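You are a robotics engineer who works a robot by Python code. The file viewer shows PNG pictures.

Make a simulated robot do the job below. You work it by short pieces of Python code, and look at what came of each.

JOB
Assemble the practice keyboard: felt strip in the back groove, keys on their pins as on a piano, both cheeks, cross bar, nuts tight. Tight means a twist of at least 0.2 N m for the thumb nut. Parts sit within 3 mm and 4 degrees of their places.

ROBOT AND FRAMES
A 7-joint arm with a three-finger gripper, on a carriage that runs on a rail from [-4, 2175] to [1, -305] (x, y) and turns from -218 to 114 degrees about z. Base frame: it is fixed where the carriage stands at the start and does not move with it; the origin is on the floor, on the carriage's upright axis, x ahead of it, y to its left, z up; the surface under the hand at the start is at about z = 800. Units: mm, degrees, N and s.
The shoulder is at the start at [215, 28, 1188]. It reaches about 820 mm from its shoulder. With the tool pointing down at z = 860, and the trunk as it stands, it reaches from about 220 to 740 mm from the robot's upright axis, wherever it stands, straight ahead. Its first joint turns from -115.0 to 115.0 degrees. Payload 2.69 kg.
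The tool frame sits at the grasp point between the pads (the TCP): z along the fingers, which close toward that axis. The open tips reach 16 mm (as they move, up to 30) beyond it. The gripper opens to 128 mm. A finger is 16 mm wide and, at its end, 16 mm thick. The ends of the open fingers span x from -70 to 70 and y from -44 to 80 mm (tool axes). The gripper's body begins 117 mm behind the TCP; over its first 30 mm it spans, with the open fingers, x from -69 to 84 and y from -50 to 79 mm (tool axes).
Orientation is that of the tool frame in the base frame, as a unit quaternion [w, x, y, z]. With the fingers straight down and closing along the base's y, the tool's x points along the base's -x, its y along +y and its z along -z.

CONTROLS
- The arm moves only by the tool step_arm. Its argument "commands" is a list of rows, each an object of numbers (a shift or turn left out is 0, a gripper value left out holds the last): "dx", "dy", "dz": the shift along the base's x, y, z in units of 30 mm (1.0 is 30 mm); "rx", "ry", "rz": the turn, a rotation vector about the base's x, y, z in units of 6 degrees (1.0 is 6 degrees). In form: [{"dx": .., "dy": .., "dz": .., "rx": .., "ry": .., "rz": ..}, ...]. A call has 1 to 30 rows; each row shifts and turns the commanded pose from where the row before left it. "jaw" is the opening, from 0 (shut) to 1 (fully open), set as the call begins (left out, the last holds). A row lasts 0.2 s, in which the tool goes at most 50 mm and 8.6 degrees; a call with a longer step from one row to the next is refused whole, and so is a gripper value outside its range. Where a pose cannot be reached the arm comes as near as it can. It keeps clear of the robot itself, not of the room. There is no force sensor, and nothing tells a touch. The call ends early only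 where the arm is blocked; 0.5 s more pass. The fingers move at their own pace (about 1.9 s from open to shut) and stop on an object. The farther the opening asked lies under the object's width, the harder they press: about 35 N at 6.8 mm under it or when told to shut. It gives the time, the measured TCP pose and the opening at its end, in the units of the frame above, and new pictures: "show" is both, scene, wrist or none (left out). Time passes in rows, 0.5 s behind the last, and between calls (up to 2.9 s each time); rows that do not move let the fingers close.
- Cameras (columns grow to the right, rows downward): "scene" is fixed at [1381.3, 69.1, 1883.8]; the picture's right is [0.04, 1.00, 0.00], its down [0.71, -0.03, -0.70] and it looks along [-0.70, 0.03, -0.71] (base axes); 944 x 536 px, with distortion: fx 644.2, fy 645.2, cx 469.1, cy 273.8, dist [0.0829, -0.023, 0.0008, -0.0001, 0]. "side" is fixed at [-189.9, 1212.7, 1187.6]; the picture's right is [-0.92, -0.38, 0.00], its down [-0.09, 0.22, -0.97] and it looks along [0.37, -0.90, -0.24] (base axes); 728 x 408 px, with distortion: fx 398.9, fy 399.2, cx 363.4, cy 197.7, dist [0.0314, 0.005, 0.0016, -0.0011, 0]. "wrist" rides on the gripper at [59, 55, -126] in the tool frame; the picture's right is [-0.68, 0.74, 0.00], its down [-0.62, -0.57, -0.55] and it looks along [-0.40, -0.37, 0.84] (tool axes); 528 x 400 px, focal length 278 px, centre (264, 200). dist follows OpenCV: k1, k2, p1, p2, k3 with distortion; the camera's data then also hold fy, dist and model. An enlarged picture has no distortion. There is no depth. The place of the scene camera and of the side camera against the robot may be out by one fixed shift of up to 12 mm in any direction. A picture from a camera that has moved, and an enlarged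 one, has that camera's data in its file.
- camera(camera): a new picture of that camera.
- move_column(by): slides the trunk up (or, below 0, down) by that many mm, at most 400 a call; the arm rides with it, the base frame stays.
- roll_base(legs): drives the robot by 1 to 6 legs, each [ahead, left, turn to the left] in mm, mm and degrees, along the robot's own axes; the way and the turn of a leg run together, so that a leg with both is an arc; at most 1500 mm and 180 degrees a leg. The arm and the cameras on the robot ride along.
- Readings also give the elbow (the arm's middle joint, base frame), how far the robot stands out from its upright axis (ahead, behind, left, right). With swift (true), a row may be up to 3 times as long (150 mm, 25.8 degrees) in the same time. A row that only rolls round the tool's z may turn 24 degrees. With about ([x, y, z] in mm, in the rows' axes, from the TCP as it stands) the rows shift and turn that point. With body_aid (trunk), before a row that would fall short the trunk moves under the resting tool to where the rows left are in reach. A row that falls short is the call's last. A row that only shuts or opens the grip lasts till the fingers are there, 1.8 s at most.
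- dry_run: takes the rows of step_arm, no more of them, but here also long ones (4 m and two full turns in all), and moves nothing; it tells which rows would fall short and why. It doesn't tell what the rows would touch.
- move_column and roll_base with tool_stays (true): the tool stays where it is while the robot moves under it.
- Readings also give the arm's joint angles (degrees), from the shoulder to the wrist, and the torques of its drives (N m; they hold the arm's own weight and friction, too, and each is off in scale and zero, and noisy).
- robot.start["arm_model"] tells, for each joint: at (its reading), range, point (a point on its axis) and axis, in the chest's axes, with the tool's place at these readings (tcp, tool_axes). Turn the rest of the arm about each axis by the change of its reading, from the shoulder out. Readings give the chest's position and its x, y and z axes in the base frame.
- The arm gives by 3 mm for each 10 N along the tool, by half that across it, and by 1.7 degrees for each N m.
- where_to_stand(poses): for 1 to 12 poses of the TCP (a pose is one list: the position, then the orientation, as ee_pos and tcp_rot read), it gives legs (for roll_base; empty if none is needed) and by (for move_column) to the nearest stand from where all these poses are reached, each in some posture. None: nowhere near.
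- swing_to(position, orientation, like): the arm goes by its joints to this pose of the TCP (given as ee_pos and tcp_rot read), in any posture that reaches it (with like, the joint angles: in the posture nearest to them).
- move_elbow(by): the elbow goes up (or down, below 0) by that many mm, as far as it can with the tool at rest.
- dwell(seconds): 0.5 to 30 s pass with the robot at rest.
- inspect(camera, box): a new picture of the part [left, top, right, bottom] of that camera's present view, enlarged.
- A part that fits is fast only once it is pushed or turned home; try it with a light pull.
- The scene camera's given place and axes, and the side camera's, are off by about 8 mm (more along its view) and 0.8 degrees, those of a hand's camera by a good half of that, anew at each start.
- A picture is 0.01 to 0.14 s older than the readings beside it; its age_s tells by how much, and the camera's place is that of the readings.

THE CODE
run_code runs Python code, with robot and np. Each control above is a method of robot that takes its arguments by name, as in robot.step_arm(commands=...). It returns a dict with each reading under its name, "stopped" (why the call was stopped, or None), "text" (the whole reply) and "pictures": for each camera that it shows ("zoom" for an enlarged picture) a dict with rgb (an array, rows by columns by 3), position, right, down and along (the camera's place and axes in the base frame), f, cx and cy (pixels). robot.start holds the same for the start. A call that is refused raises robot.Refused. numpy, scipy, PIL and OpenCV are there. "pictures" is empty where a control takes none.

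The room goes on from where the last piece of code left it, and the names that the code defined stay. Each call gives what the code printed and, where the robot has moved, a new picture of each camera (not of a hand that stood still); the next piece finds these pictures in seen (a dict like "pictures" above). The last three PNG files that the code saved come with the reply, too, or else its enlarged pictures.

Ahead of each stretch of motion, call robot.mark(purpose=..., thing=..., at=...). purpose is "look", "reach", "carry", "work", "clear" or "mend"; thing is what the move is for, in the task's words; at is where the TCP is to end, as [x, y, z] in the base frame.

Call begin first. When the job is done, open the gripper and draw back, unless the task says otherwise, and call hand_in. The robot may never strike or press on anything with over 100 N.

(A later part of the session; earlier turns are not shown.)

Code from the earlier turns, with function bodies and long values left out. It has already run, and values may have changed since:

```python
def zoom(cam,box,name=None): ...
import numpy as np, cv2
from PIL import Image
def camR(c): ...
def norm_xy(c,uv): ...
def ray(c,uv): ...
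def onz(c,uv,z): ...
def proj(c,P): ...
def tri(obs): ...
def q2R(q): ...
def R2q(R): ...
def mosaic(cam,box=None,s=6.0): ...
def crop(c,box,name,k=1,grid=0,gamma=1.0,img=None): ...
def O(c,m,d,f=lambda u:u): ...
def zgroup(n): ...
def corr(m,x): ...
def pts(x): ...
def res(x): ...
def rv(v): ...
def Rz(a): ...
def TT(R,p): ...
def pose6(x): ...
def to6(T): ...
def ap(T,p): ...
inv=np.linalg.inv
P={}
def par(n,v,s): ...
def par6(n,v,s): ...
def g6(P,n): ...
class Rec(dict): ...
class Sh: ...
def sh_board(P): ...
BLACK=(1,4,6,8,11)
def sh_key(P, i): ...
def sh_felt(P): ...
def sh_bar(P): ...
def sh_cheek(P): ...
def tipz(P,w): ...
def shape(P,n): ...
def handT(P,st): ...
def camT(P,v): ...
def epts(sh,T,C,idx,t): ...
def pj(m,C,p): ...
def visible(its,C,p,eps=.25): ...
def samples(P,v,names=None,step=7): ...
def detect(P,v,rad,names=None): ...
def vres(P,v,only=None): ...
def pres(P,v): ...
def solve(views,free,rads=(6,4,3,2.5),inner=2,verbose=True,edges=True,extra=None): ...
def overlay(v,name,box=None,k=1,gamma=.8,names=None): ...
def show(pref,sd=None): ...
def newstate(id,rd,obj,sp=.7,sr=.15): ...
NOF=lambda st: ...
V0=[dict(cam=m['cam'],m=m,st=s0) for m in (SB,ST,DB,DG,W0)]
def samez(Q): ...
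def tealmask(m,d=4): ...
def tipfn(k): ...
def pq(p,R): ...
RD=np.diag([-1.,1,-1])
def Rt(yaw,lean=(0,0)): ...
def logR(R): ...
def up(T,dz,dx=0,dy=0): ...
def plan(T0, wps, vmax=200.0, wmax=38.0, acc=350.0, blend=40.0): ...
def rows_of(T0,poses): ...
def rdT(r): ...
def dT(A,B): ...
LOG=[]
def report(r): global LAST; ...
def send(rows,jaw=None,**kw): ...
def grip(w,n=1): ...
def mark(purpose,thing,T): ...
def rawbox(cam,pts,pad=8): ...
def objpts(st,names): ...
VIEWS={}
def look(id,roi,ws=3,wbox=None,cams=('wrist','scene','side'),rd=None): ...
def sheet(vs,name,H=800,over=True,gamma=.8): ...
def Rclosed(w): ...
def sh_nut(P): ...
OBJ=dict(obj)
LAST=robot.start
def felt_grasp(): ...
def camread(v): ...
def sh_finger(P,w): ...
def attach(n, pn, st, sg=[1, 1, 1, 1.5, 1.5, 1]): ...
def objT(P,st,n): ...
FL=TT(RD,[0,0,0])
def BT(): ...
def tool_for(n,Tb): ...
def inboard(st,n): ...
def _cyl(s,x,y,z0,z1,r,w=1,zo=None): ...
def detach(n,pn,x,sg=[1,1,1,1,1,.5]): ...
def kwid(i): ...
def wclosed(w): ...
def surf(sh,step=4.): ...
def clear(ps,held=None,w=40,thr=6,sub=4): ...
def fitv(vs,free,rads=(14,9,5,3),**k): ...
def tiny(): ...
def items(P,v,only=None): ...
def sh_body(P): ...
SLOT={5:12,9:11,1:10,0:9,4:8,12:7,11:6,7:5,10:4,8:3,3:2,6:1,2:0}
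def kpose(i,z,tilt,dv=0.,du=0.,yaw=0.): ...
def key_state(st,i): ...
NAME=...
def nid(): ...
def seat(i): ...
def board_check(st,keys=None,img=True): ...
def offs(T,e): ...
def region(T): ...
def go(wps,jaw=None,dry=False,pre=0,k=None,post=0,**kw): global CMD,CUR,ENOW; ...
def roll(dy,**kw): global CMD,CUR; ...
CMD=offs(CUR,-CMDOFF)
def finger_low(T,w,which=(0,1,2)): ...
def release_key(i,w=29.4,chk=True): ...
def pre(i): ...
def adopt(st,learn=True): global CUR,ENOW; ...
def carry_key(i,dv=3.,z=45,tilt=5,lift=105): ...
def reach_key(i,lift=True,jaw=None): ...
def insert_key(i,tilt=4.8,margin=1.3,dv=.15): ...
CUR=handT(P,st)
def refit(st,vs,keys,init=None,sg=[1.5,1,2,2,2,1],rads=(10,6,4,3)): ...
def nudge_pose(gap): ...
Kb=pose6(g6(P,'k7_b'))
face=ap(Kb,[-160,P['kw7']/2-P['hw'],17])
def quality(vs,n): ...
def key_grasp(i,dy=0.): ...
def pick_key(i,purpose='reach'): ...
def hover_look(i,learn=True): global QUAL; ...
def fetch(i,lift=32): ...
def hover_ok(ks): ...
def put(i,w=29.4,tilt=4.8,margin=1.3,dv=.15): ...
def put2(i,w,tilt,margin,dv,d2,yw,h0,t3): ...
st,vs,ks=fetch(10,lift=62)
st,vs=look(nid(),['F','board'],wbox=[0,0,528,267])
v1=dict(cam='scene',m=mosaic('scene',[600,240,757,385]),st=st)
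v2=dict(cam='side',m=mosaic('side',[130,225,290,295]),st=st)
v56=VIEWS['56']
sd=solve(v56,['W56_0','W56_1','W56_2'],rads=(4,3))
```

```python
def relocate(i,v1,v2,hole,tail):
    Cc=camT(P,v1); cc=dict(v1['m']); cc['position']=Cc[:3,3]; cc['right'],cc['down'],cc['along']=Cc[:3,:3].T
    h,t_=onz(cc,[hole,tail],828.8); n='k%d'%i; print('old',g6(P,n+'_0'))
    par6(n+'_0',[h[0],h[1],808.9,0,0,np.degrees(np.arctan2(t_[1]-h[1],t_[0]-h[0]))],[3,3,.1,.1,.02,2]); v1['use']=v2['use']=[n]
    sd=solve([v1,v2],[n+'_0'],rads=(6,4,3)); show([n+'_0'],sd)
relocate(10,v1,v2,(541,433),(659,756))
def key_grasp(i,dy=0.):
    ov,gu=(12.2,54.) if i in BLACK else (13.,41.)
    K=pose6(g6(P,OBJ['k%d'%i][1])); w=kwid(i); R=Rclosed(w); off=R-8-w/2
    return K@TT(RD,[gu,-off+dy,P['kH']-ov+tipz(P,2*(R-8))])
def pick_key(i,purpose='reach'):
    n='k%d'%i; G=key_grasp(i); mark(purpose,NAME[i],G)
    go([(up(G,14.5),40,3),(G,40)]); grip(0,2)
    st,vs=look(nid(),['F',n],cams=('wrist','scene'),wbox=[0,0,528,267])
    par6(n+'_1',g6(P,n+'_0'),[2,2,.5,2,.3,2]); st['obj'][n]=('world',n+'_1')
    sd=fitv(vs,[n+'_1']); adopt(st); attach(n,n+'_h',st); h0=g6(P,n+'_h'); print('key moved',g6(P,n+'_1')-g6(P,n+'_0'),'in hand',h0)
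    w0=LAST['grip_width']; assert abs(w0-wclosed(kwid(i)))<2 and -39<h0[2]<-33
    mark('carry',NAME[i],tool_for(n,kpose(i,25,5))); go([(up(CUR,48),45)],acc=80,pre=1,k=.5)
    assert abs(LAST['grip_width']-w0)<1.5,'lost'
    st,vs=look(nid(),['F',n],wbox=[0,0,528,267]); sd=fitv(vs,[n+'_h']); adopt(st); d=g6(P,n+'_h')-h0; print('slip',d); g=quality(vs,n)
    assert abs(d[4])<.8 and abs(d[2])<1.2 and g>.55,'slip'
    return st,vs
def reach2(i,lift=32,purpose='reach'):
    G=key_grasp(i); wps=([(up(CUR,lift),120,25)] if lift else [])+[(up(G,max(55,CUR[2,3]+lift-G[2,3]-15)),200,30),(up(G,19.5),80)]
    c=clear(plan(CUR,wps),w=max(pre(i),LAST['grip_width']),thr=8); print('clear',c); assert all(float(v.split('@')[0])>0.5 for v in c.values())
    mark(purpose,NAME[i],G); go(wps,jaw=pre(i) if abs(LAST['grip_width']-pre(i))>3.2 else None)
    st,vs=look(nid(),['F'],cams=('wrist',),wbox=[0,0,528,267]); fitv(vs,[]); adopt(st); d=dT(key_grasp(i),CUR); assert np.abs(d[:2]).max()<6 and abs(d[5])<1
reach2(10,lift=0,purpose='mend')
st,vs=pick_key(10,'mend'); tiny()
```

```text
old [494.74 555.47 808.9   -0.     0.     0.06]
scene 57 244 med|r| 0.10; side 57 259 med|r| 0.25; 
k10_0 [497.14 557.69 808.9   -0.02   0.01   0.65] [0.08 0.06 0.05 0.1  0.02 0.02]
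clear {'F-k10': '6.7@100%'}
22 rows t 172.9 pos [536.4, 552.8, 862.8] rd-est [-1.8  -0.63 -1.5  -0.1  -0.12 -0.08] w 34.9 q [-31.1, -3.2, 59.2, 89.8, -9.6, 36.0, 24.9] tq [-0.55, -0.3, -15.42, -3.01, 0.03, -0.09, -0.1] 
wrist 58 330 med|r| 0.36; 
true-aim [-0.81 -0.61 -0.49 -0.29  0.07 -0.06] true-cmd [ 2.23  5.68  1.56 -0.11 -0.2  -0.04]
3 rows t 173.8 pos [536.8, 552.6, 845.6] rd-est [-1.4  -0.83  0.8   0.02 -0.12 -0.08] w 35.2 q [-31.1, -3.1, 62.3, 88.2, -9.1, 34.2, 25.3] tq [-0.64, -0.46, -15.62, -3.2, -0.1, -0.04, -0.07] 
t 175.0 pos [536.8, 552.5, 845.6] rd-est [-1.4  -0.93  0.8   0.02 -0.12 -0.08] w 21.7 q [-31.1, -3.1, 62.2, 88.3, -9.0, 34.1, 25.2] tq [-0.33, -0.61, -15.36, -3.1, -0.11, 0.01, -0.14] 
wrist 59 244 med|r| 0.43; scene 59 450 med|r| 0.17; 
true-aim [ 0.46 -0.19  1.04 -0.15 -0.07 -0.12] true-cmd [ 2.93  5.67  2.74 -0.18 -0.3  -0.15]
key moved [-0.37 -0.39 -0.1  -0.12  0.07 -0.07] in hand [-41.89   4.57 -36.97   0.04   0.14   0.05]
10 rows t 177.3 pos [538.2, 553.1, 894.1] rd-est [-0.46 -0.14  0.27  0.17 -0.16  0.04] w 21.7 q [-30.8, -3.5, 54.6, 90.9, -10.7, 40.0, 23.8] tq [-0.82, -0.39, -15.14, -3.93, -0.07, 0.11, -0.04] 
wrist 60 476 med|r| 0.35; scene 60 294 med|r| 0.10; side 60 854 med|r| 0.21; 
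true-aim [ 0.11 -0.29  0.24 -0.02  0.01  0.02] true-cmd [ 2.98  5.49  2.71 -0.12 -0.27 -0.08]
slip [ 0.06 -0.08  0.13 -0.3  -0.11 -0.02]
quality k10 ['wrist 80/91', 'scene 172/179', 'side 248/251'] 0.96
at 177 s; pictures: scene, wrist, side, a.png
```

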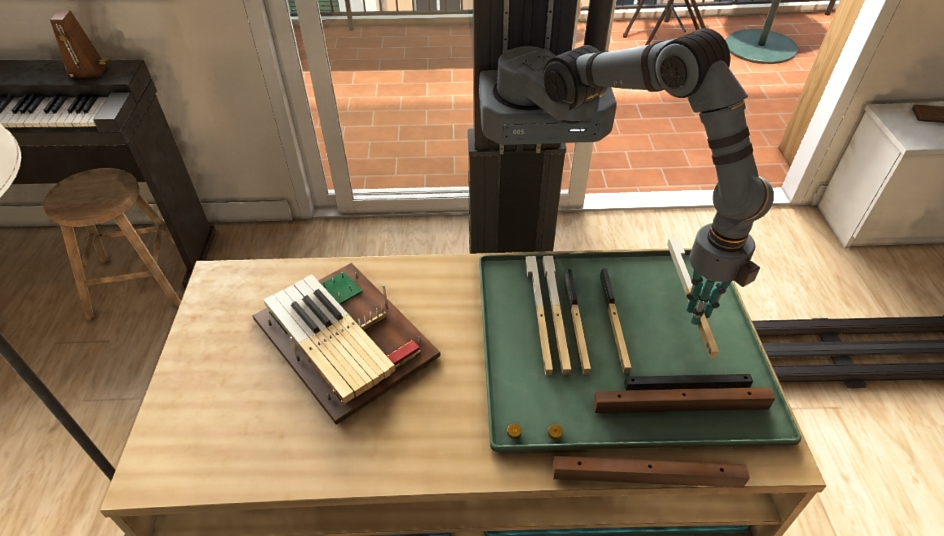

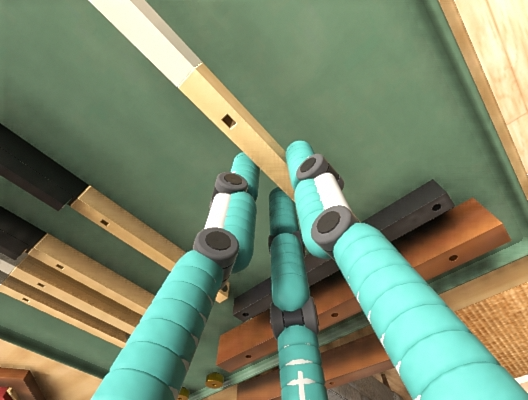

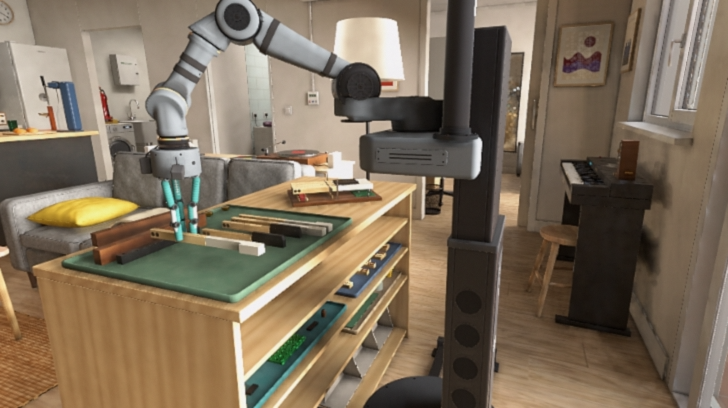

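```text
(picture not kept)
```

```python
def carry_key(i,dv=2.5,z=47,tilt=5,top=55,bl=30):
    n='k%d'%i; Th=tool_for(n,kpose(i,z,tilt,dv=dv,du=2. if i in BLACK else -.5,yaw=-.2))
    wps=[(up(Th,top),185,bl),(Th,60)]
    ps=plan(CUR,wps,acc=200); c=clear(ps,held=n,w=22,thr=14); print('clear',c,len(ps))
    assert all(float(v.split('@')[0])>1.2 for v in c.values()) and len(ps)<=30
    w0=LAST['grip_width']; mark('carry',NAME[i],tool_for(n,kpose(i,25,5))); go(wps,acc=200)
    assert abs(LAST['grip_width']-w0)<1.5,'lost'
    return hover_look(i)
st,vs,ks=carry_key(10); hover_ok(ks)
```

```text
clear {'k10-board': '8.2@100%', 'k10-k7': '4.3@100%'} 27
27 rows t 183.1 pos [543.6, -114.7, 902.6] rd-est [-0.9   0.52 -1.72 -0.1  -0.17  0.03] w 21.7 q [37.9, 0.9, 56.6, 83.3, -3.9, 45.7, -94.5] tq [-0.75, -0.46, -16.06, -4.26, 0.09, 0.0, -0.04] 
wrist 61 1142 med|r| 0.33; scene 61 2262 med|r| 0.27; side 61 1225 med|r| 0.38; 
true-aim [-0.25  0.86 -1.2  -0.13 -0.27  0.08] true-cmd [ 2.14  6.62  1.37 -0.07 -0.5  -0.07]
in hand [-41.92   4.62 -36.71   0.09   0.14  -0.03]
k10 hole du -0.19 dv 3.23 z 45.82 | front dv 3.66 z 32.24 | tail dv 2.84 z 58.06 | roll 0.09 tilt 5.03 yaw -0.16
quality k10 ['wrist 82/92', 'scene 138/138', 'side 204/220'] 0.94
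at 183 s; pictures: scene, wrist, side, a.png
```

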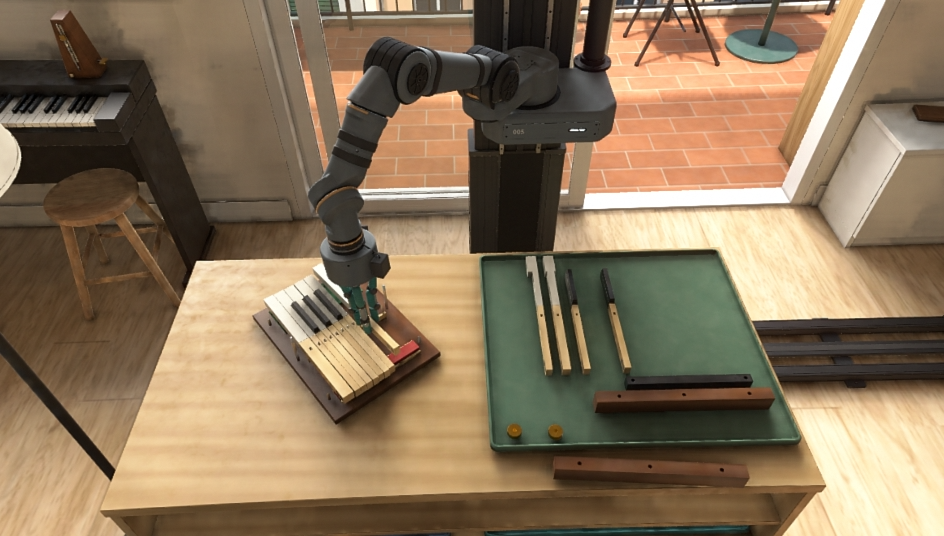

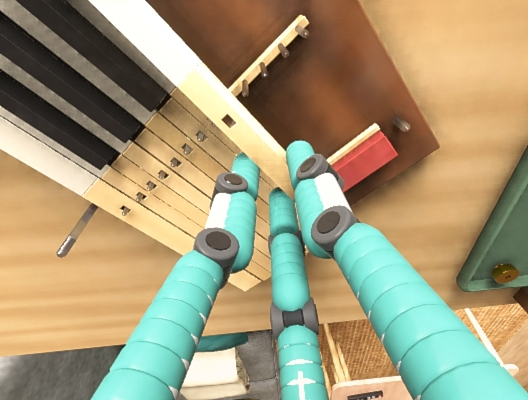

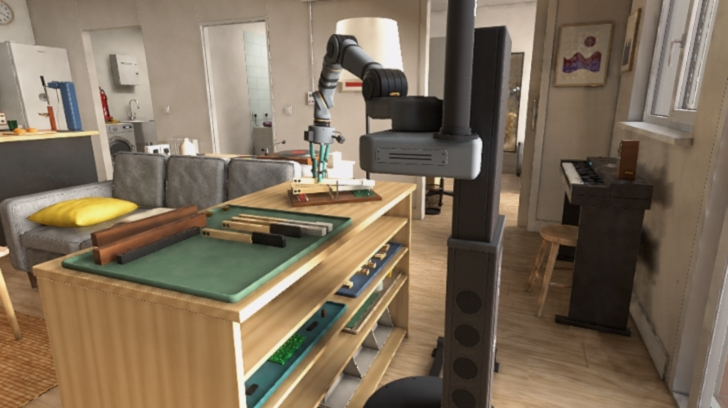

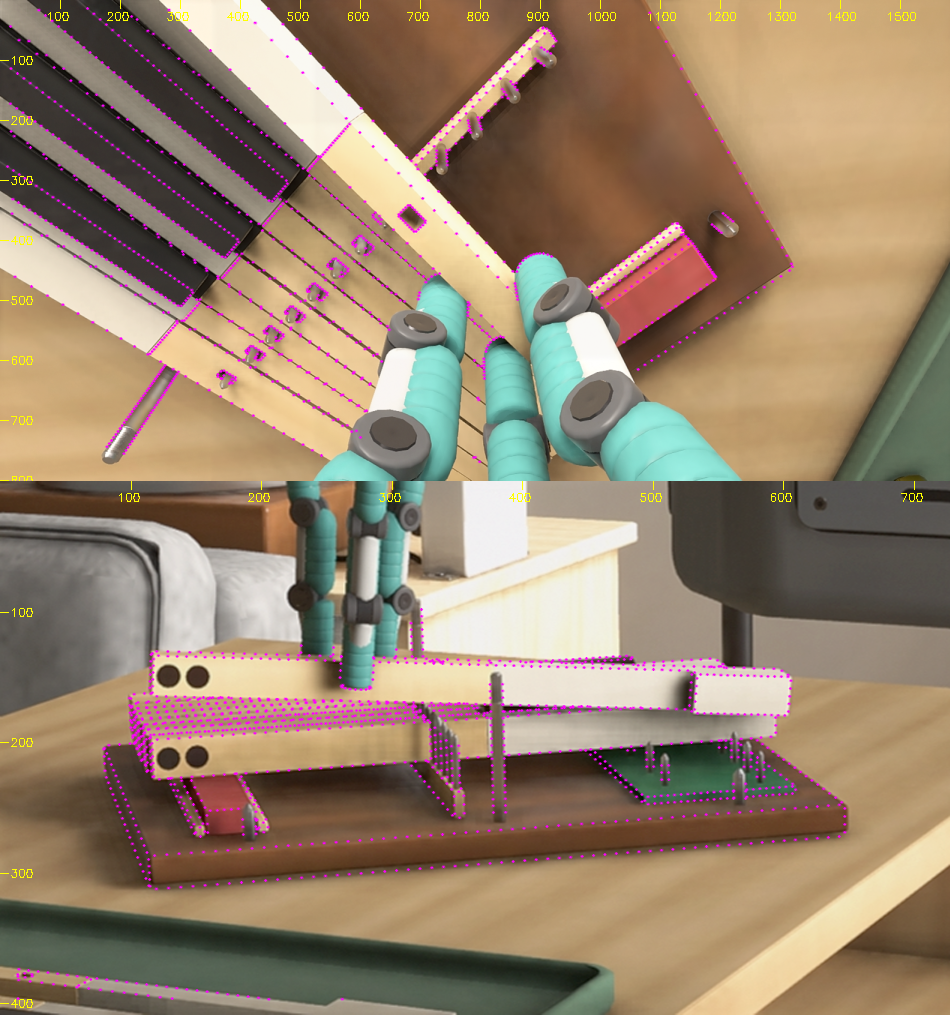

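```python
st,vs,ks=put(10,pre(6),tilt=5.2)
```

```text
4 rows t 184.9 pos [543.9, -117.0, 894.0] rd-est [-2.09 -0.26 -0.3  -0.07 -0.06 -0.02] w 21.7 q [37.9, 1.0, 57.9, 82.8, -3.5, 44.5, -94.5] tq [-1.03, -0.45, -14.96, -2.41, 0.2, 0.59, -0.01] 
wrist 62 1126 med|r| 0.34; scene 62 2209 med|r| 0.28; side 62 1087 med|r| 0.35; 
true-aim [-0.7   0.17  0.22 -0.16 -0.1   0.04] true-cmd [ 1.51  6.53  1.94 -0.19 -0.52 -0.06]
in hand [-41.93   4.62 -36.65   0.18   0.15  -0.01]
k10 hole du -0.79 dv 0.55 z 37.27 | front dv 0.48 z 23.83 | tail dv 0.61 z 49.38 | roll -0.10 tilt 4.97 yaw 0.02
quality k10 ['wrist 83/92', 'scene 119/124', 'side 202/217'] 0.93
zf 24.87421518896387 yaw 0.0
4 rows t 186.0 pos [545.7, -116.2, 881.9] rd-est [-0.61  0.2  -0.37  0.04  0.33  0.19] w 21.7 q [37.8, 1.0, 59.7, 82.2, -3.0, 43.1, -94.2] tq [-1.61, -1.07, -14.41, -3.03, 0.29, 1.04, 0.12] 
wrist 63 1087 med|r| 0.36; scene 63 2161 med|r| 0.27; side 63 1060 med|r| 0.38; 
true-aim [ 0.2   0.81  0.12 -0.26  0.16  0.11] true-cmd [ 1.95  7.21  2.1  -0.39 -0.31  0.03]
in hand [-41.88   4.58 -36.66   0.09   0.11   0.05]
k10 hole du 0.79 dv 0.47 z 25.17 | front dv 0.02 z 11.83 | tail dv 0.88 z 37.21 | roll -0.20 tilt 4.94 yaw 0.16
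quality k10 ['wrist 80/92', 'scene 99/104', 'side 185/215'] 0.89
t 187.0 pos [546.7, -115.1, 882.6] rd-est [ 0.18  0.49  0.21  0.79  0.21 -0.12] w 35.2 q [38.0, 0.9, 60.0, 81.7, -2.7, 43.9, -94.8] tq [-0.5, -0.4, -15.49, -4.47, 0.03, -0.04, -0.09] 
wrist 64 1135 med|r| 0.37; scene 64 2135 med|r| 0.27; side 64 1352 med|r| 0.48; 
true-aim [-0.43  1.08 -0.22  0.55  0.01 -0.03] true-cmd [ 1.52  8.29  1.89  0.16 -0.3   0.  ]
k10 hole du 0.15 dv 0.23 z 12.93 | front dv -0.60 z 13.20 | tail dv 0.97 z 12.69 | roll 0.17 tilt -0.10 yaw 0.31
quality k10 ['wrist 92/105', 'scene 84/89', 'side 171/210'] 0.86
at 187 s; pictures: scene, wrist, side, a.png
```

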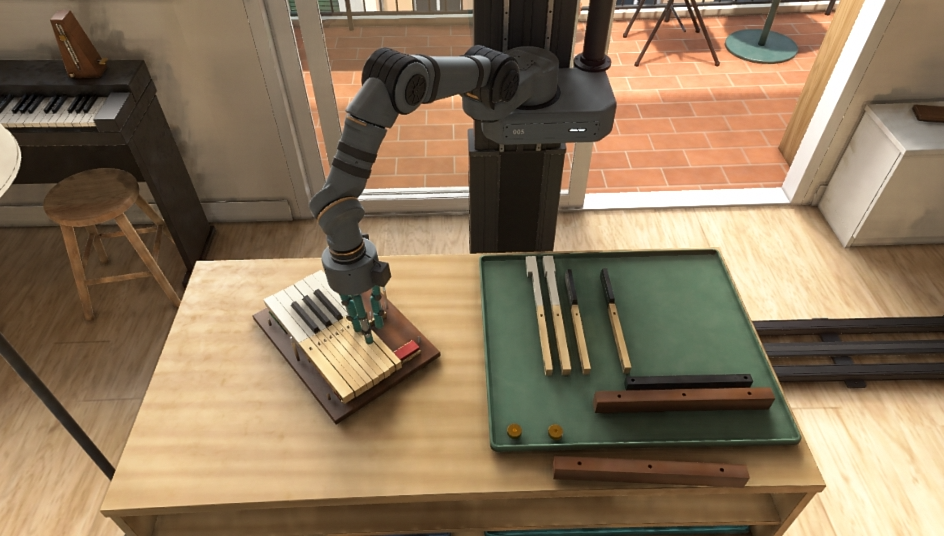

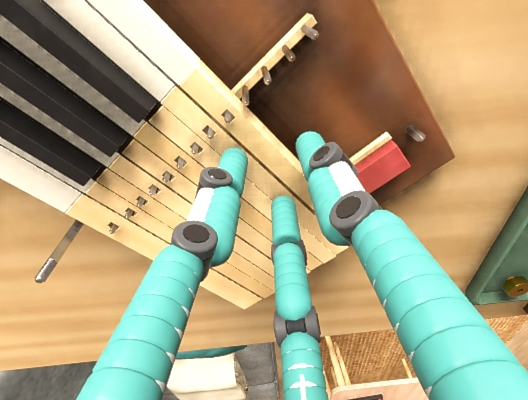

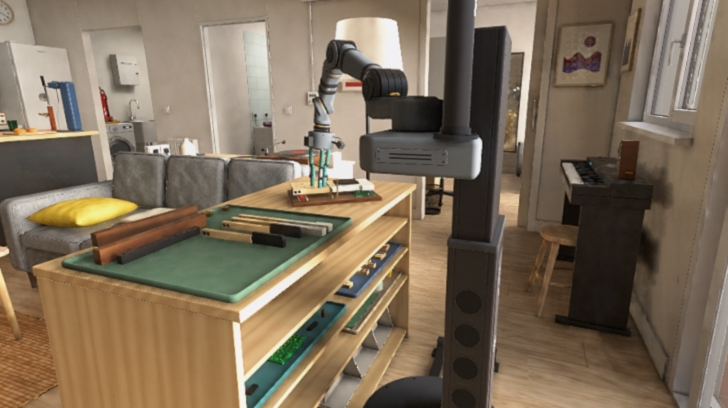

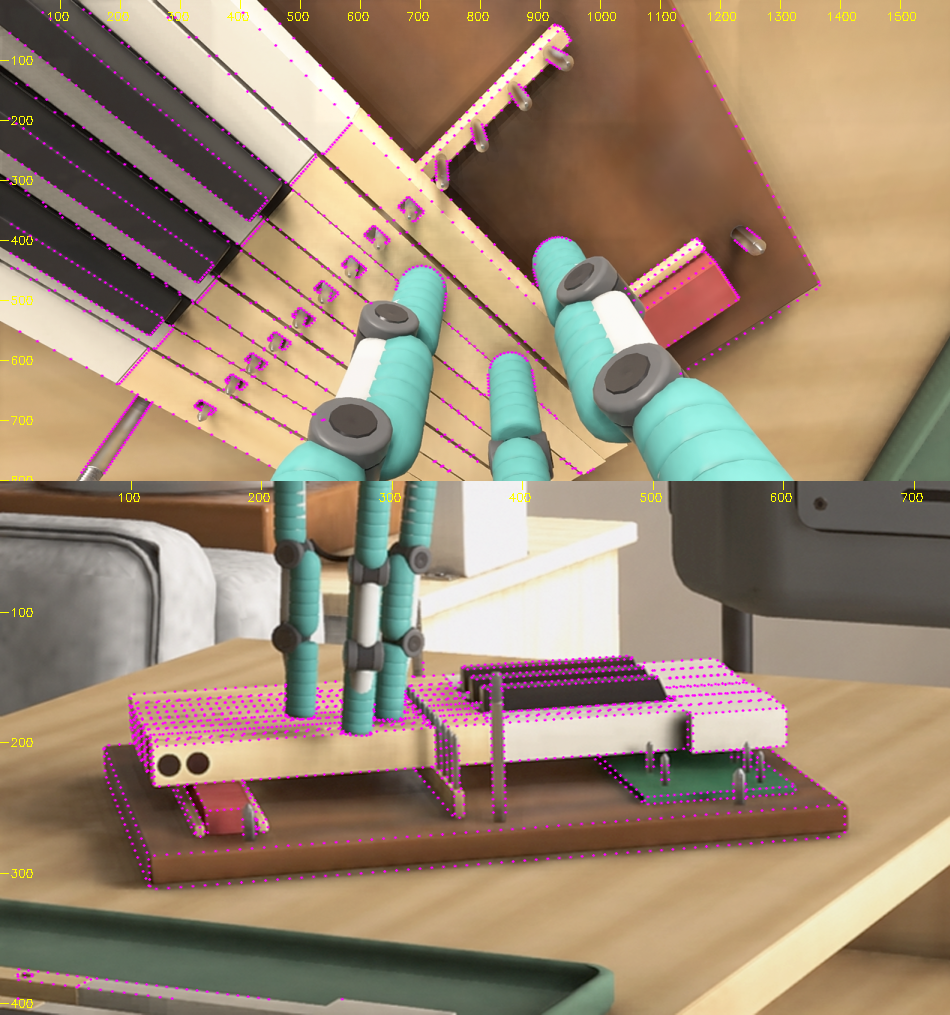

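```python
def column(dz,**kw):
    global CUR,CMD
    r=robot.move_column(by=float(dz),**kw)
    if not kw.get('tool_stays'): CUR=up(CUR,dz); CMD=up(CMD,dz)
    report(r); print(r['trunk travel left (down, up)'],r['chest position']); return r
i=6; G=key_grasp(i)
wps=[(up(CUR,36),120,25),(up(G,23+80),200)]
print(clear(plan(CUR,wps),w=35,thr=8))
mark('reach',NAME[i],G); go(wps); column(-80)
st,vs=look(nid(),['F'],cams=('wrist',),wbox=[0,0,528,267]); fitv(vs,[],rads=(20,14,9,5,3)); adopt(st); d=dT(key_grasp(i),CUR); print(d); assert np.abs(d[:2]).max()<6 and abs(d[5])<1
st,vs=pick_key(i)
st,vs,ks=carry_key(i); hover_ok(ks)
st,vs,ks=put(i,pre(3),tilt=5.2)
```

```text
{'F-k7': '1.5@1%', 'F-k10': '2.8@1%', 'F-k11': '2.0@1%'}
18 rows t 191.5 pos [547.8, 397.4, 946.9] rd-est [-1.18  1.36 -1.7  -0.11 -0.    0.16] w 35.2 q [-19.8, 3.0, 38.6, 110.8, -9.3, 35.5, 7.9] tq [-0.31, -0.08, -12.95, -3.01, 0.02, -0.1, -0.13] 
t 193.1 pos [548.9, 393.7, 868.2] rd-est [-0.08 -2.34 -0.4  -0.11 -0.    0.16] w 35.2 q [-19.7, 2.9, 38.6, 110.8, -9.3, 35.6, 7.9] tq [-1.3, -0.39, -12.86, -3.58, -0.01, -0.12, -0.01] 
[-745.0, 245.0] [-0.1, 237.0, 1128.8]
wrist 65 592 med|r| 0.37; 
true-aim [-0.78 -1.79  1.11 -0.23 -0.13  0.02] true-cmd [ 1.79  4.86  3.1  -0.29 -0.46  0.01]
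[  0.78   1.79 -24.11   0.23   0.13  -0.02]
4 rows t 194.3 pos [548.0, 395.7, 843.2] rd-est [-0.98 -0.34 -2.4   0.46  0.    0.05] w 35.2 q [-19.7, 3.0, 42.6, 110.7, -7.0, 30.8, 8.1] tq [-0.65, -0.6, -12.9, -3.19, -0.01, 0.1, -0.08] 
t 195.4 pos [548.0, 395.8, 843.2] rd-est [-0.98 -0.24 -2.4   0.46  0.    0.05] w 21.8 q [-19.7, 3.0, 42.6, 110.7, -6.9, 30.8, 8.1] tq [-0.46, -0.23, -13.1, -3.16, -0.09, -0.08, -0.07] 
wrist 66 427 med|r| 0.28; scene 66 782 med|r| 0.18; 
true-aim [ 0.33 -0.05 -1.34  0.35 -0.01  0.08] true-cmd [ 2.35  5.34  1.43  0.13 -0.43  0.08]
key moved [ 0.   -0.06  0.07 -0.12  0.13  0.03] in hand [-54.33   4.59 -35.32  -0.47   0.14  -0.05]
10 rows t 197.8 pos [550.3, 396.1, 893.4] rd-est [ 0.99  0.12  1.14  0.11  0.01 -0.14] w 2.2 q [-19.1, 2.3, 35.2, 109.8, -9.8, 40.6, 5.9] tq [-0.47, -0.21, -12.05, -3.66, -0.07, -0.13, -0.04] 
Traceback (most recent call last):
  File "code55", line 12, in <module>
    st,vs=pick_key(i)
          ~~~~~~~~^^^
  File "code52", line 20, in pick_key
    assert abs(LAST['grip_width']-w0)<1.5,'lost'
           ^^^^^^^^^^^^^^^^^^^^^^^^^^^^^^
AssertionError: lost
at 198 s; pictures: scene, wrist, side, 1350_zoom.png, 1351_zoom.png, 1352_zoom.png
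```

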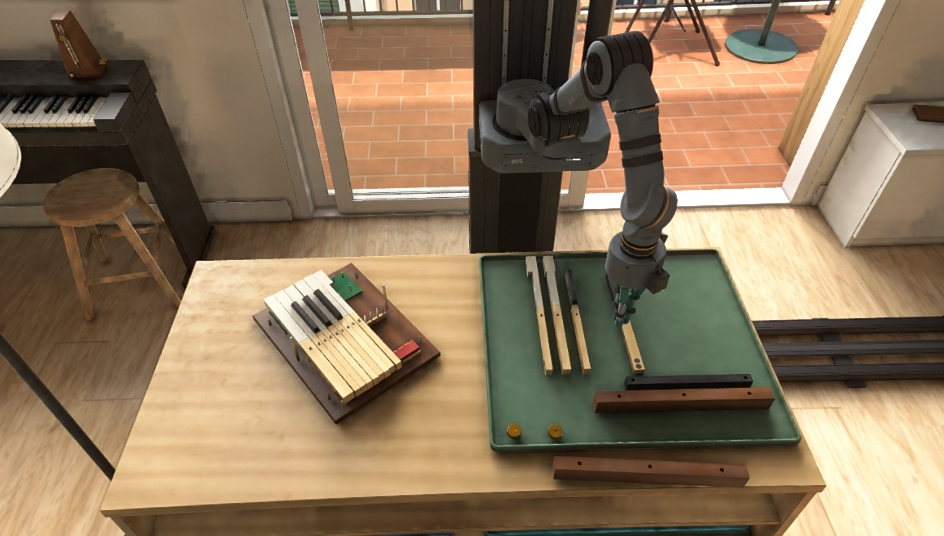

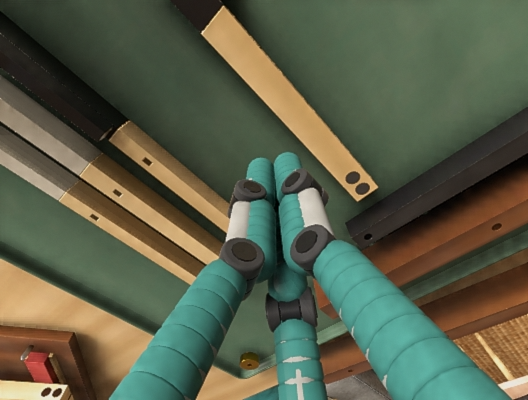

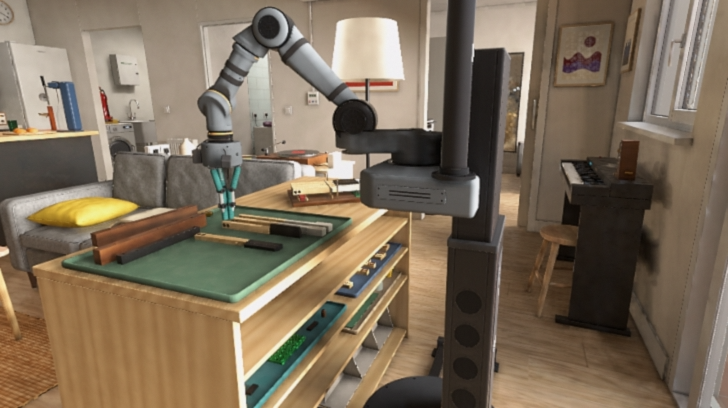

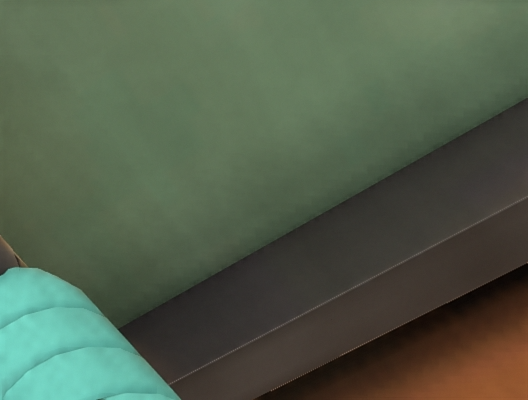

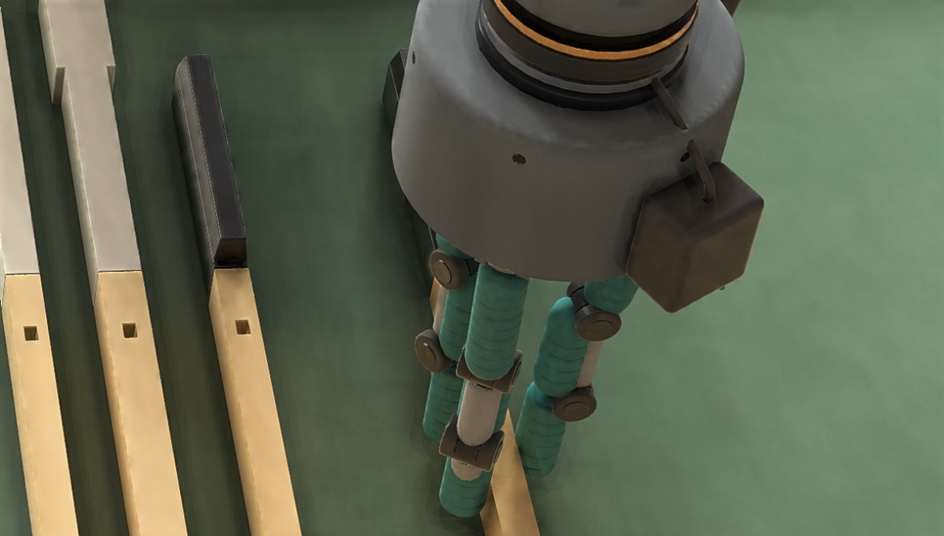

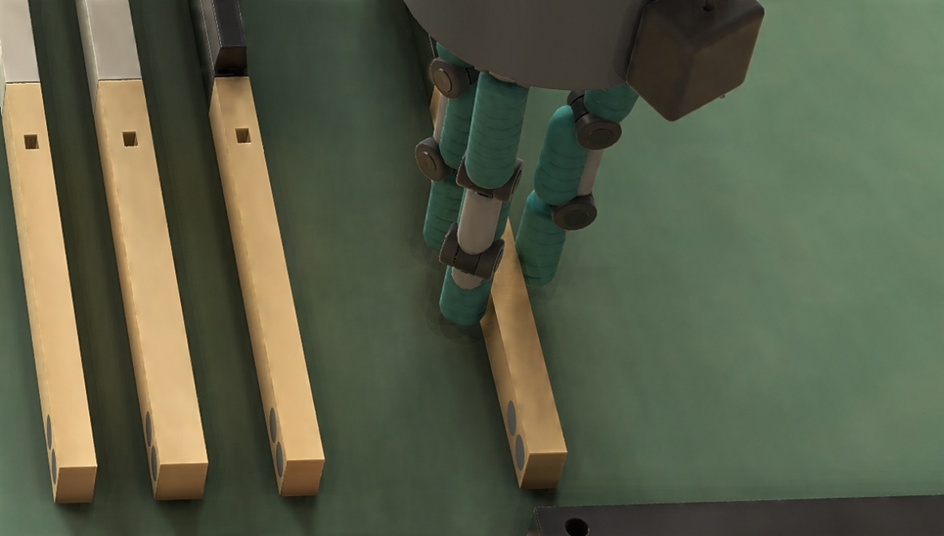

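```python
ids={'14':'ok','15':'ok-air','19':'ok','20':'ok-air','24':'ok','25':'ok-air','29':'ok','30':'ok-air','34':'LOST','37':'ok','38':'ok-air','39':'ok-air','43':'ok','44':'ok-air','48':'PART','49':'PART-air','55':'LOST','56':'LOST-air','59':'ok','60':'ok-air','61':'ok-air','66':'LOST'}
Pb=dict(P)
for id_,lab in ids.items():
    v=VIEWS[id_][0]; s_=v['st']; v2=dict(v); v2['use']=['F0','F1','F2']
    P['W'+id_]=0
    for k in range(3): par('W%s_%d'%(id_,k),0,3)
    solve([v2],['W%s_%d'%(id_,k) for k in range(3)],rads=(4,3),verbose=False)
    print(id_,lab,s_['w'],[round(s_['w']+P['W%s_%d'%(id_,k)],2) for k in range(3)],s_['rd']['joint torques'][4:])
ims=[crop(VIEWS[k][0]['m'],[600,380,1100,800],None,k=1) for k in ('59','66','34','43','48','56')]
Image.fromarray(np.vstack([np.hstack(ims[:3]),np.hstack(ims[3:])])).save('a.png')
```

```text
14 ok 21.6 [np.float64(21.14), np.float64(21.14), np.float64(20.91)] [-0.06, 0.0, -0.08]
15 ok-air 21.6 [np.float64(20.6), np.float64(20.87), np.float64(20.35)] [0.06, 0.01, 0.02]
19 ok 21.7 [np.float64(20.76), np.float64(20.57), np.float64(20.43)] [-0.07, -0.03, -0.13]
20 ok-air 21.7 [np.float64(20.6), np.float64(20.97), np.float64(20.26)] [0.09, -0.09, -0.05]
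24 ok 21.5 [np.float64(21.3), np.float64(20.98), np.float64(20.9)] [0.02, -0.1, -0.11]
25 ok-air 21.5 [np.float64(20.63), np.float64(20.94), np.float64(20.41)] [0.13, -0.05, -0.01]
29 ok 21.6 [np.float64(20.92), np.float64(20.92), np.float64(20.69)] [-0.04, -0.09, -0.07]
30 ok-air 21.6 [np.float64(21.38), np.float64(20.95), np.float64(20.37)] [0.07, -0.03, 0.02]
34 LOST 21.6 [np.float64(20.94), np.float64(20.76), np.float64(20.6)] [-0.01, -0.01, -0.06]
37 ok 21.8 [np.float64(20.78), np.float64(20.71), np.float64(20.57)] [-0.08, 0.04, -0.06]
38 ok-air 21.8 [np.float64(20.64), np.float64(21.41), np.float64(20.45)] [-0.1, 0.05, -0.07]
39 ok-air 21.8 [np.float64(21.45), np.float64(20.82), np.float64(20.39)] [0.18, -0.03, -0.01]
43 ok 21.8 [np.float64(20.79), np.float64(20.68), np.float64(20.58)] [-0.05, -0.07, -0.07]
44 ok-air 21.8 [np.float64(21.09), np.float64(20.9), np.float64(20.84)] [0.14, -0.07, -0.01]
48 PART 21.4 [np.float64(20.81), np.float64(20.77), np.float64(20.64)] [-0.07, -0.12, -0.09]
49 PART-air 21.4 [np.float64(20.65), np.float64(20.75), np.float64(20.22)] [0.21, 0.07, -0.01]
55 LOST 21.5 [np.float64(20.81), np.float64(20.71), np.float64(20.45)] [-0.09, 0.0, -0.1]
56 LOST-air 21.5 [np.float64(20.69), np.float64(21.02), np.float64(20.46)] [-0.18, 0.08, -0.13]
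59 ok 21.7 [np.float64(20.67), np.float64(20.57), np.float64(20.51)] [-0.11, 0.01, -0.14]
60 ok-air 21.7 [np.float64(20.63), np.float64(20.71), np.float64(20.53)] [-0.07, 0.11, -0.04]
61 ok-air 21.7 [np.float64(21.44), np.float64(20.92), np.float64(20.3)] [0.09, 0.0, -0.04]
66 LOST 21.8 [np.float64(20.59), np.float64(20.61), np.float64(20.41)] [-0.09, -0.08, -0.07]
at 198 s; pictures: a.png
```

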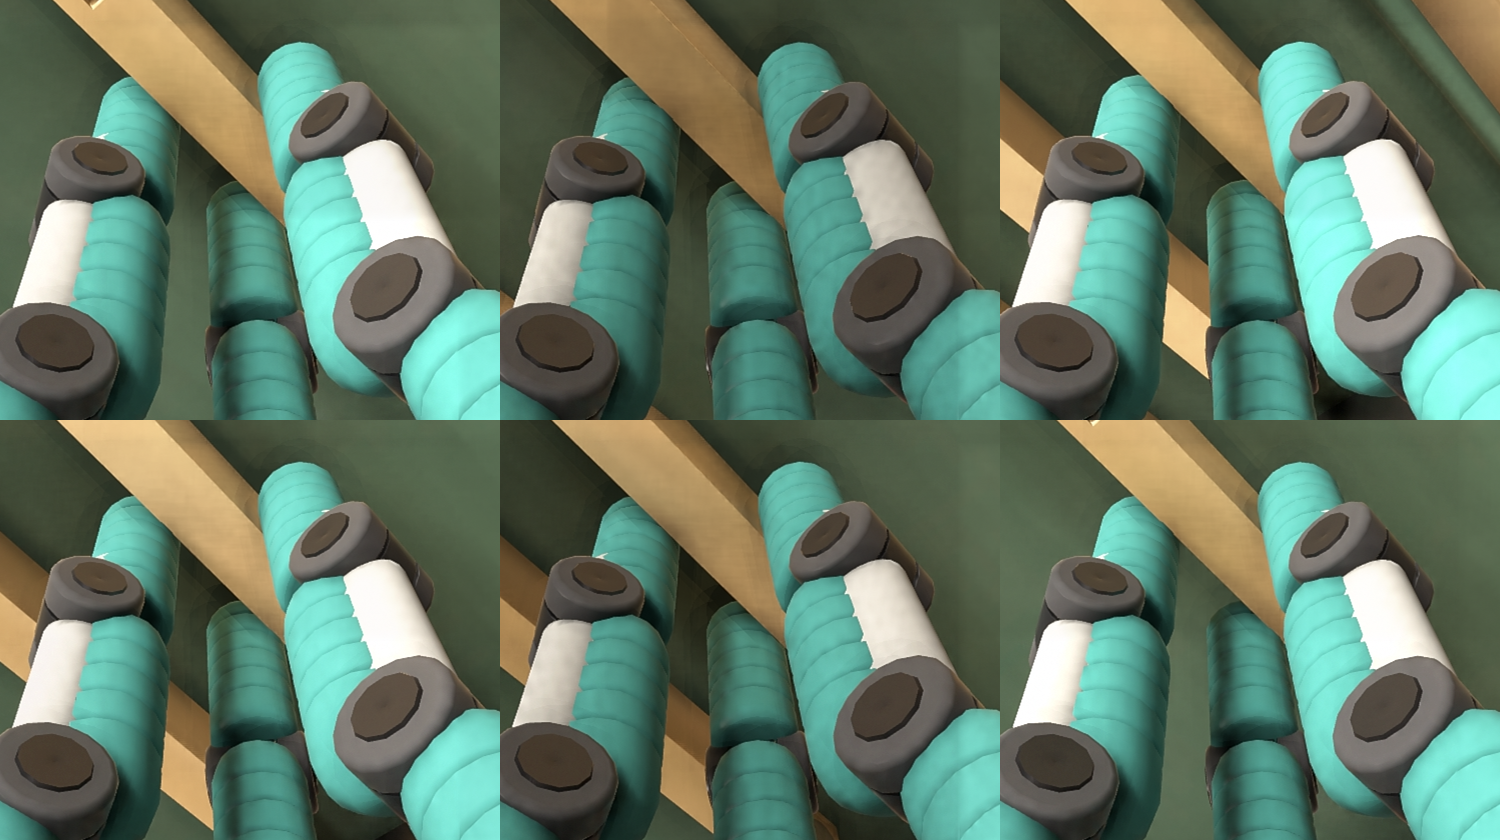

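```python
P.update({k:v for k,v in Pb.items()})
OBJ['k6']=('world','k6_0'); OBJ_=dict(OBJ); del OBJ['k6']
st,vs=look(nid(),['F'],cams=('wrist',)); fitv(vs,[]); adopt(st)
v1=dict(cam='scene',m=mosaic('scene',[560,255,717,400]),st=st); v2=dict(cam='side',m=mosaic('side',[175,205,296,273]),st=st); vs+=[v1,v2]
crop(vs[0]['m'],[400,0,1300,750],'a.png',k=1.2,grid=100); crop(v1['m'],[0,0,9999,9999],'b.png',grid=100); crop(v2['m'],[0,0,9999,9999],'c.png',k=1.8,grid=50)
```

```text
wrist 67 1038 med|r| 0.28; 
true-aim [ 0.39 -0.17  0.54 -0.06 -0.03 -0.13] true-cmd [ 2.71  5.35  2.27 -0.01 -0.45 -0.07]
at 198 s; pictures: a.png, b.png, c.png
```

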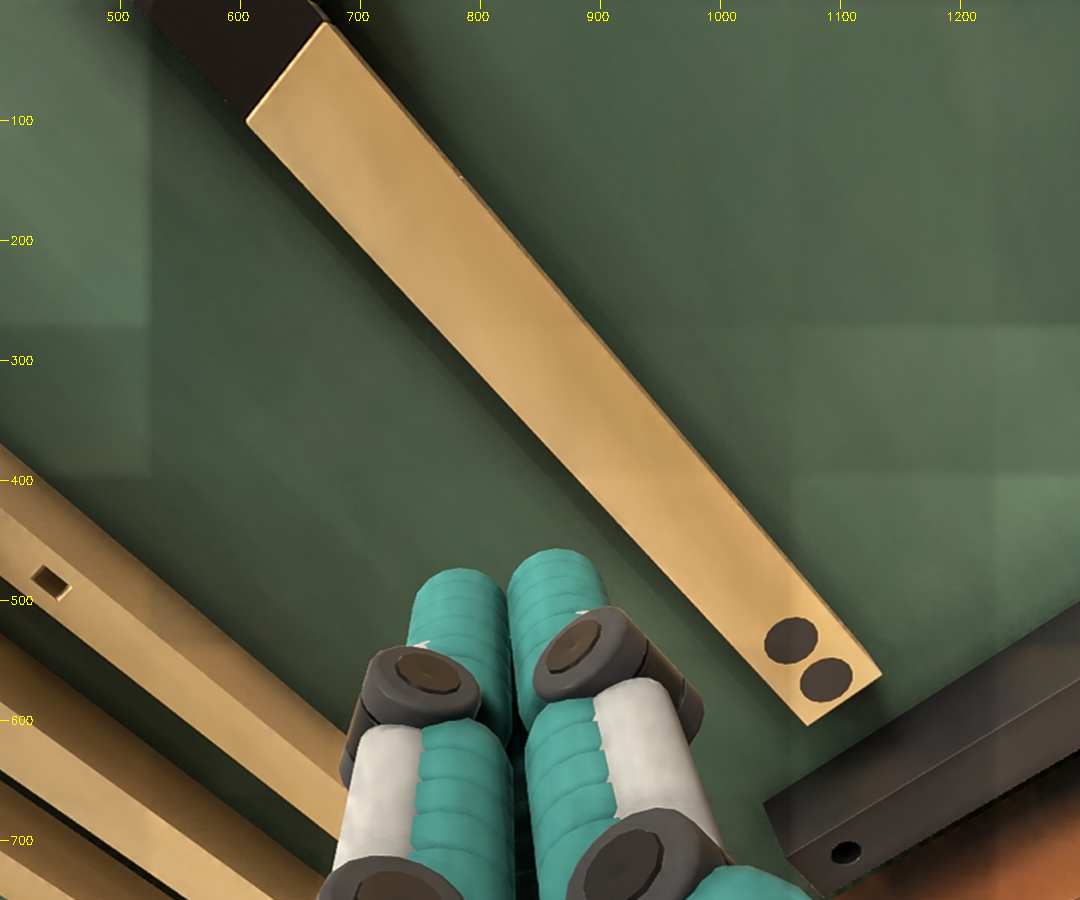

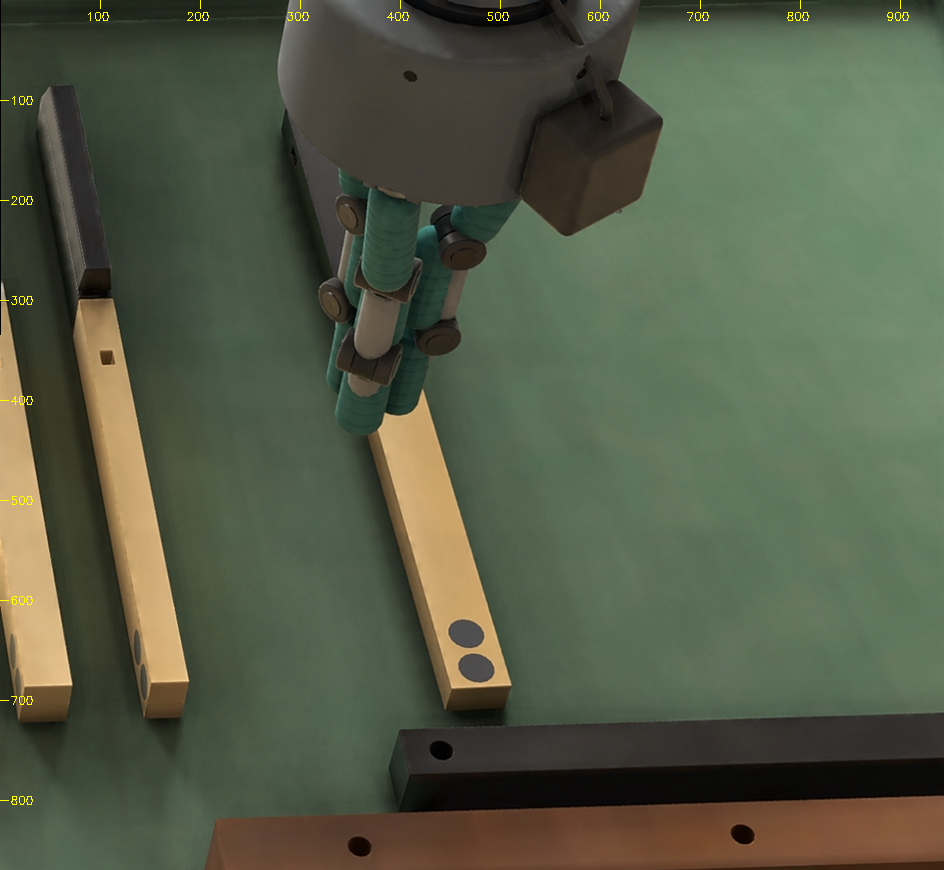

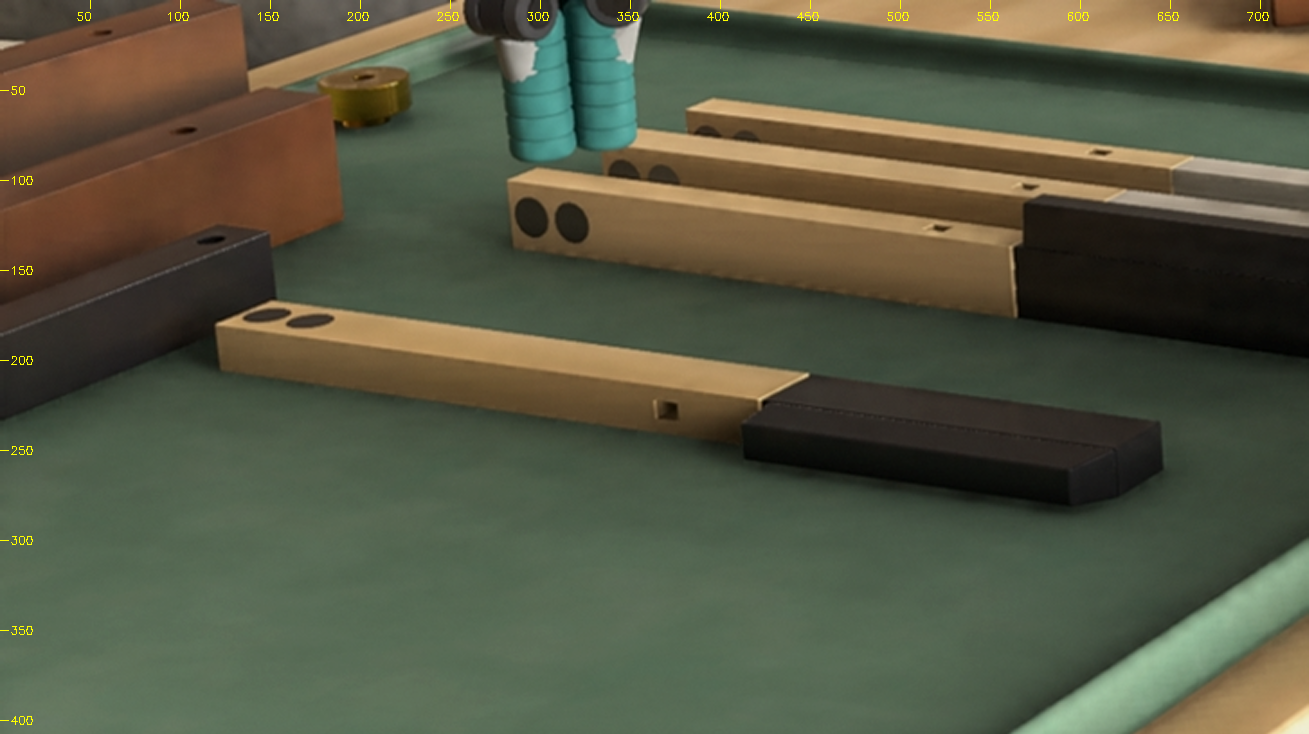

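```python
def camc(v):
    Cc=camT(P,v); cc=dict(v['m']); cc['position']=Cc[:3,3]; cc['right'],cc['down'],cc['along']=Cc[:3,:3].T; return cc
a,b=onz(camc(vs[0]),[(1073,604),(606,100)],821.3); yaw=np.degrees(np.arctan2(a[1]-b[1],a[0]-b[0])); o_=a-Rz(yaw)@[140,0,0]
par6('k6_s',[o_[0],o_[1],815.1,-90,0,yaw],[3,3,.3,.5,.1,2]); OBJ['k6']=st['obj']['k6']=('world','k6_s')
sd=solve(vs,['k6_s'],rads=(8,5,3)); show(['k6_s'],sd); quality(vs,'k6')
def handpts(w):
    a=np.linspace(0,2*np.pi,12,endpoint=False); R=w/2+8; z=tipz(P,w); f=[]
    for zz in np.arange(0,86,6): f.append(np.c_[8*np.cos(a),R+8*np.sin(a),0*a+z-zz])
    for zz in np.arange(26,82,8): f.append(np.c_[6*np.cos(a),R+7+6*np.sin(a),0*a+z-zz])
    for zz in (39,82):
        for x in (-11.5,-4,4,11.5): f.append(np.c_[0*a+x,R+5+7.3*np.cos(a),z-zz+7.3*np.sin(a)])
    for q in np.linspace(0,1,6): f.append(np.c_[9*np.cos(a),R+3+(37-R-3)*q+9*np.sin(a),0*a+z-82+(-120-z+82)*q])
    f=np.vstack(f); out={'fing':np.vstack([f@Rz(120*k).T for k in range(3)])}
    a=np.linspace(0,2*np.pi,36,endpoint=False)
    out['body']=np.vstack([np.c_[r*np.cos(a),r*np.sin(a),0*a+zz] for r,zz in [(53,-117),(53,-140),(53,-165),(53,-190),(45,-215),(50,-240),(58,-265),(58,-290),(50,-320)]]+[np.array([[sx*x,y,zz] for sx in(1,-1) for x in(40,85) for y in(25,80) for zz in(-112,-160)])])
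    return out
TRAYZ=808.9; TABZ=801.2
EXTRA={'trayfloor':[305,125,790,800,685,TRAYZ],'table':[285,-620,700,872,700,TABZ],'rimL':[303,672,800,802,688,821],'rimR':[303,122,800,802,138,821],'rimB':[786,122,800,802,688,821],'rimF':[298,122,800,311,688,821]}
def clear2(ps,held=None,w=40,thr=10,sub=3,start=True):
    st=dict(id='c',T=CUR,w=w,obj=OBJ); par6('Hc',[0]*6,[1]*6); par('Wc',0,1); pts=handpts(w)
    if held: pts[held]=ap(FL@pose6(g6(P,OBJ[held][1])),surf(shape(P,held),2.))
    Ts=([CUR] if start else [ps[0]])+list(ps); D=[]
    for A,B_ in zip(Ts[:-1],Ts[1:]):
        for t in np.arange(1,sub+1)/sub: D.append(TT(rv(t*logR(B_[:3,:3]@A[:3,:3].T))@A[:3,:3],A[:3,3]+t*(B_[:3,3]-A[:3,3])))
    obst=[(n,objT(P,st,n),np.array(shape(P,n).B)) for n in OBJ if n!=held]+[(n,np.eye(4),np.array([b],float)) for n,b in EXTRA.items()]; out={}
    for nm,q in pts.items():
        Wp=np.array([ap(T,q) for T in D])
        for n,To,Bs in obst:
            L=ap(inv(To),Wp); d=np.full(len(D),1e9); lo,hi=Bs[:,:3].min(0)-thr,Bs[:,3:].max(0)+thr
            m=np.all((L>lo)&(L<hi),axis=2)
            if not m.any(): continue
            Lm=L[m]; dd=np.full(len(Lm),1e9)
            for Bx in Bs:
                e=np.maximum(Bx[:3]-Lm,Lm-Bx[3:]); dd=np.minimum(dd,np.linalg.norm(np.maximum(e,0),axis=1)+np.minimum(e.max(1),0))
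            if dd.min()<thr: out[nm+'-'+n]='%.1f@%d%%'%(dd.min(),100*(np.nonzero(m)[0][dd.argmin()]+1)/len(D))
    return out
print('rim back',onz(camc(V0[1]),[(700,1632),(700,1645),(700,1660)],820),'table edge',onz(camc(V0[1]),[(700,1915),(1900,1872)],801.2))
w20=wclosed(20); GU=40.
GK=TT(np.array([[-1,0,0],[0,0,1],[0,1,0.]]),[GU,6.2-2.5-tipz(P,w20),10-6.])   # tool in key frame
CA=pose6(g6(P,'cA_0')); xe=CA[0,3]-12; ze=CA[2,3]+P['cH']
def rest_pose(y,roll,us=126.):
    pit=np.degrees(np.arcsin((ze-TRAYZ)/(us+128.2))); R=rv([0,-pit,0])@rv([roll,0,0]); return TT(R,np.array([xe,y,ze])-R@[us,6.2,0])
Ks=pose6(g6(P,'k6_s')); Gs=Ks@GK; print(to6(Gs@FL))
hold=OBJ.pop('k6')
for el in (12,15,18):
    T=rest_pose(545,-el)@GK; print(el,T[:3,3],clear2([T],w=w20+16,thr=25,start=False))
OBJ['k6']=hold
```

```text
wrist 67 1176 med|r| 0.27; scene 67 695 med|r| 0.17; side 67 852 med|r| 0.26; 
k6_s [495.68 411.04 815.09 -89.94   0.04   1.57] [0.08 0.05 0.11 0.26 0.06 0.05]
quality k6 ['wrist 129/141', 'scene 109/115', 'side 233/238'] 0.95
rim back [[788.4  295.67 820.  ]
 [792.74 294.99 820.  ]
 [797.71 294.22 820.  ]] table edge [[869.01 285.35 801.2 ]
 [867.8  637.25 801.2 ]]
[535.57 416.09 840.91   0.06   0.03   1.54]
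12 [612.21 514.5  843.74] {'fing-bar': '2.8@33%', 'fing-trayfloor': '0.8@33%', 'fing-table': '8.5@33%', 'body-k2': '12.7@33%', 'body-k3': '15.8@33%', 'body-k4': '2.2@33%', 'body-bar': '9.6@33%', 'body-trayfloor': '7.1@33%', 'body-table': '14.8@33%'}
15 [611.98 515.1  845.31] {'fing-bar': '3.1@33%', 'fing-trayfloor': '1.9@33%', 'fing-table': '9.6@33%', 'body-k4': '13.9@33%', 'body-bar': '14.9@33%', 'body-trayfloor': '15.2@33%', 'body-table': '22.9@33%'}
18 [611.75 515.77 846.84] {'fing-bar': '3.6@33%', 'fing-trayfloor': '2.3@33%', 'fing-table': '10.0@33%', 'body-k4': '23.9@33%', 'body-bar': '21.9@33%', 'body-trayfloor': '23.3@33%'}
at 198 s; pictures: none, as the robot has not moved
```

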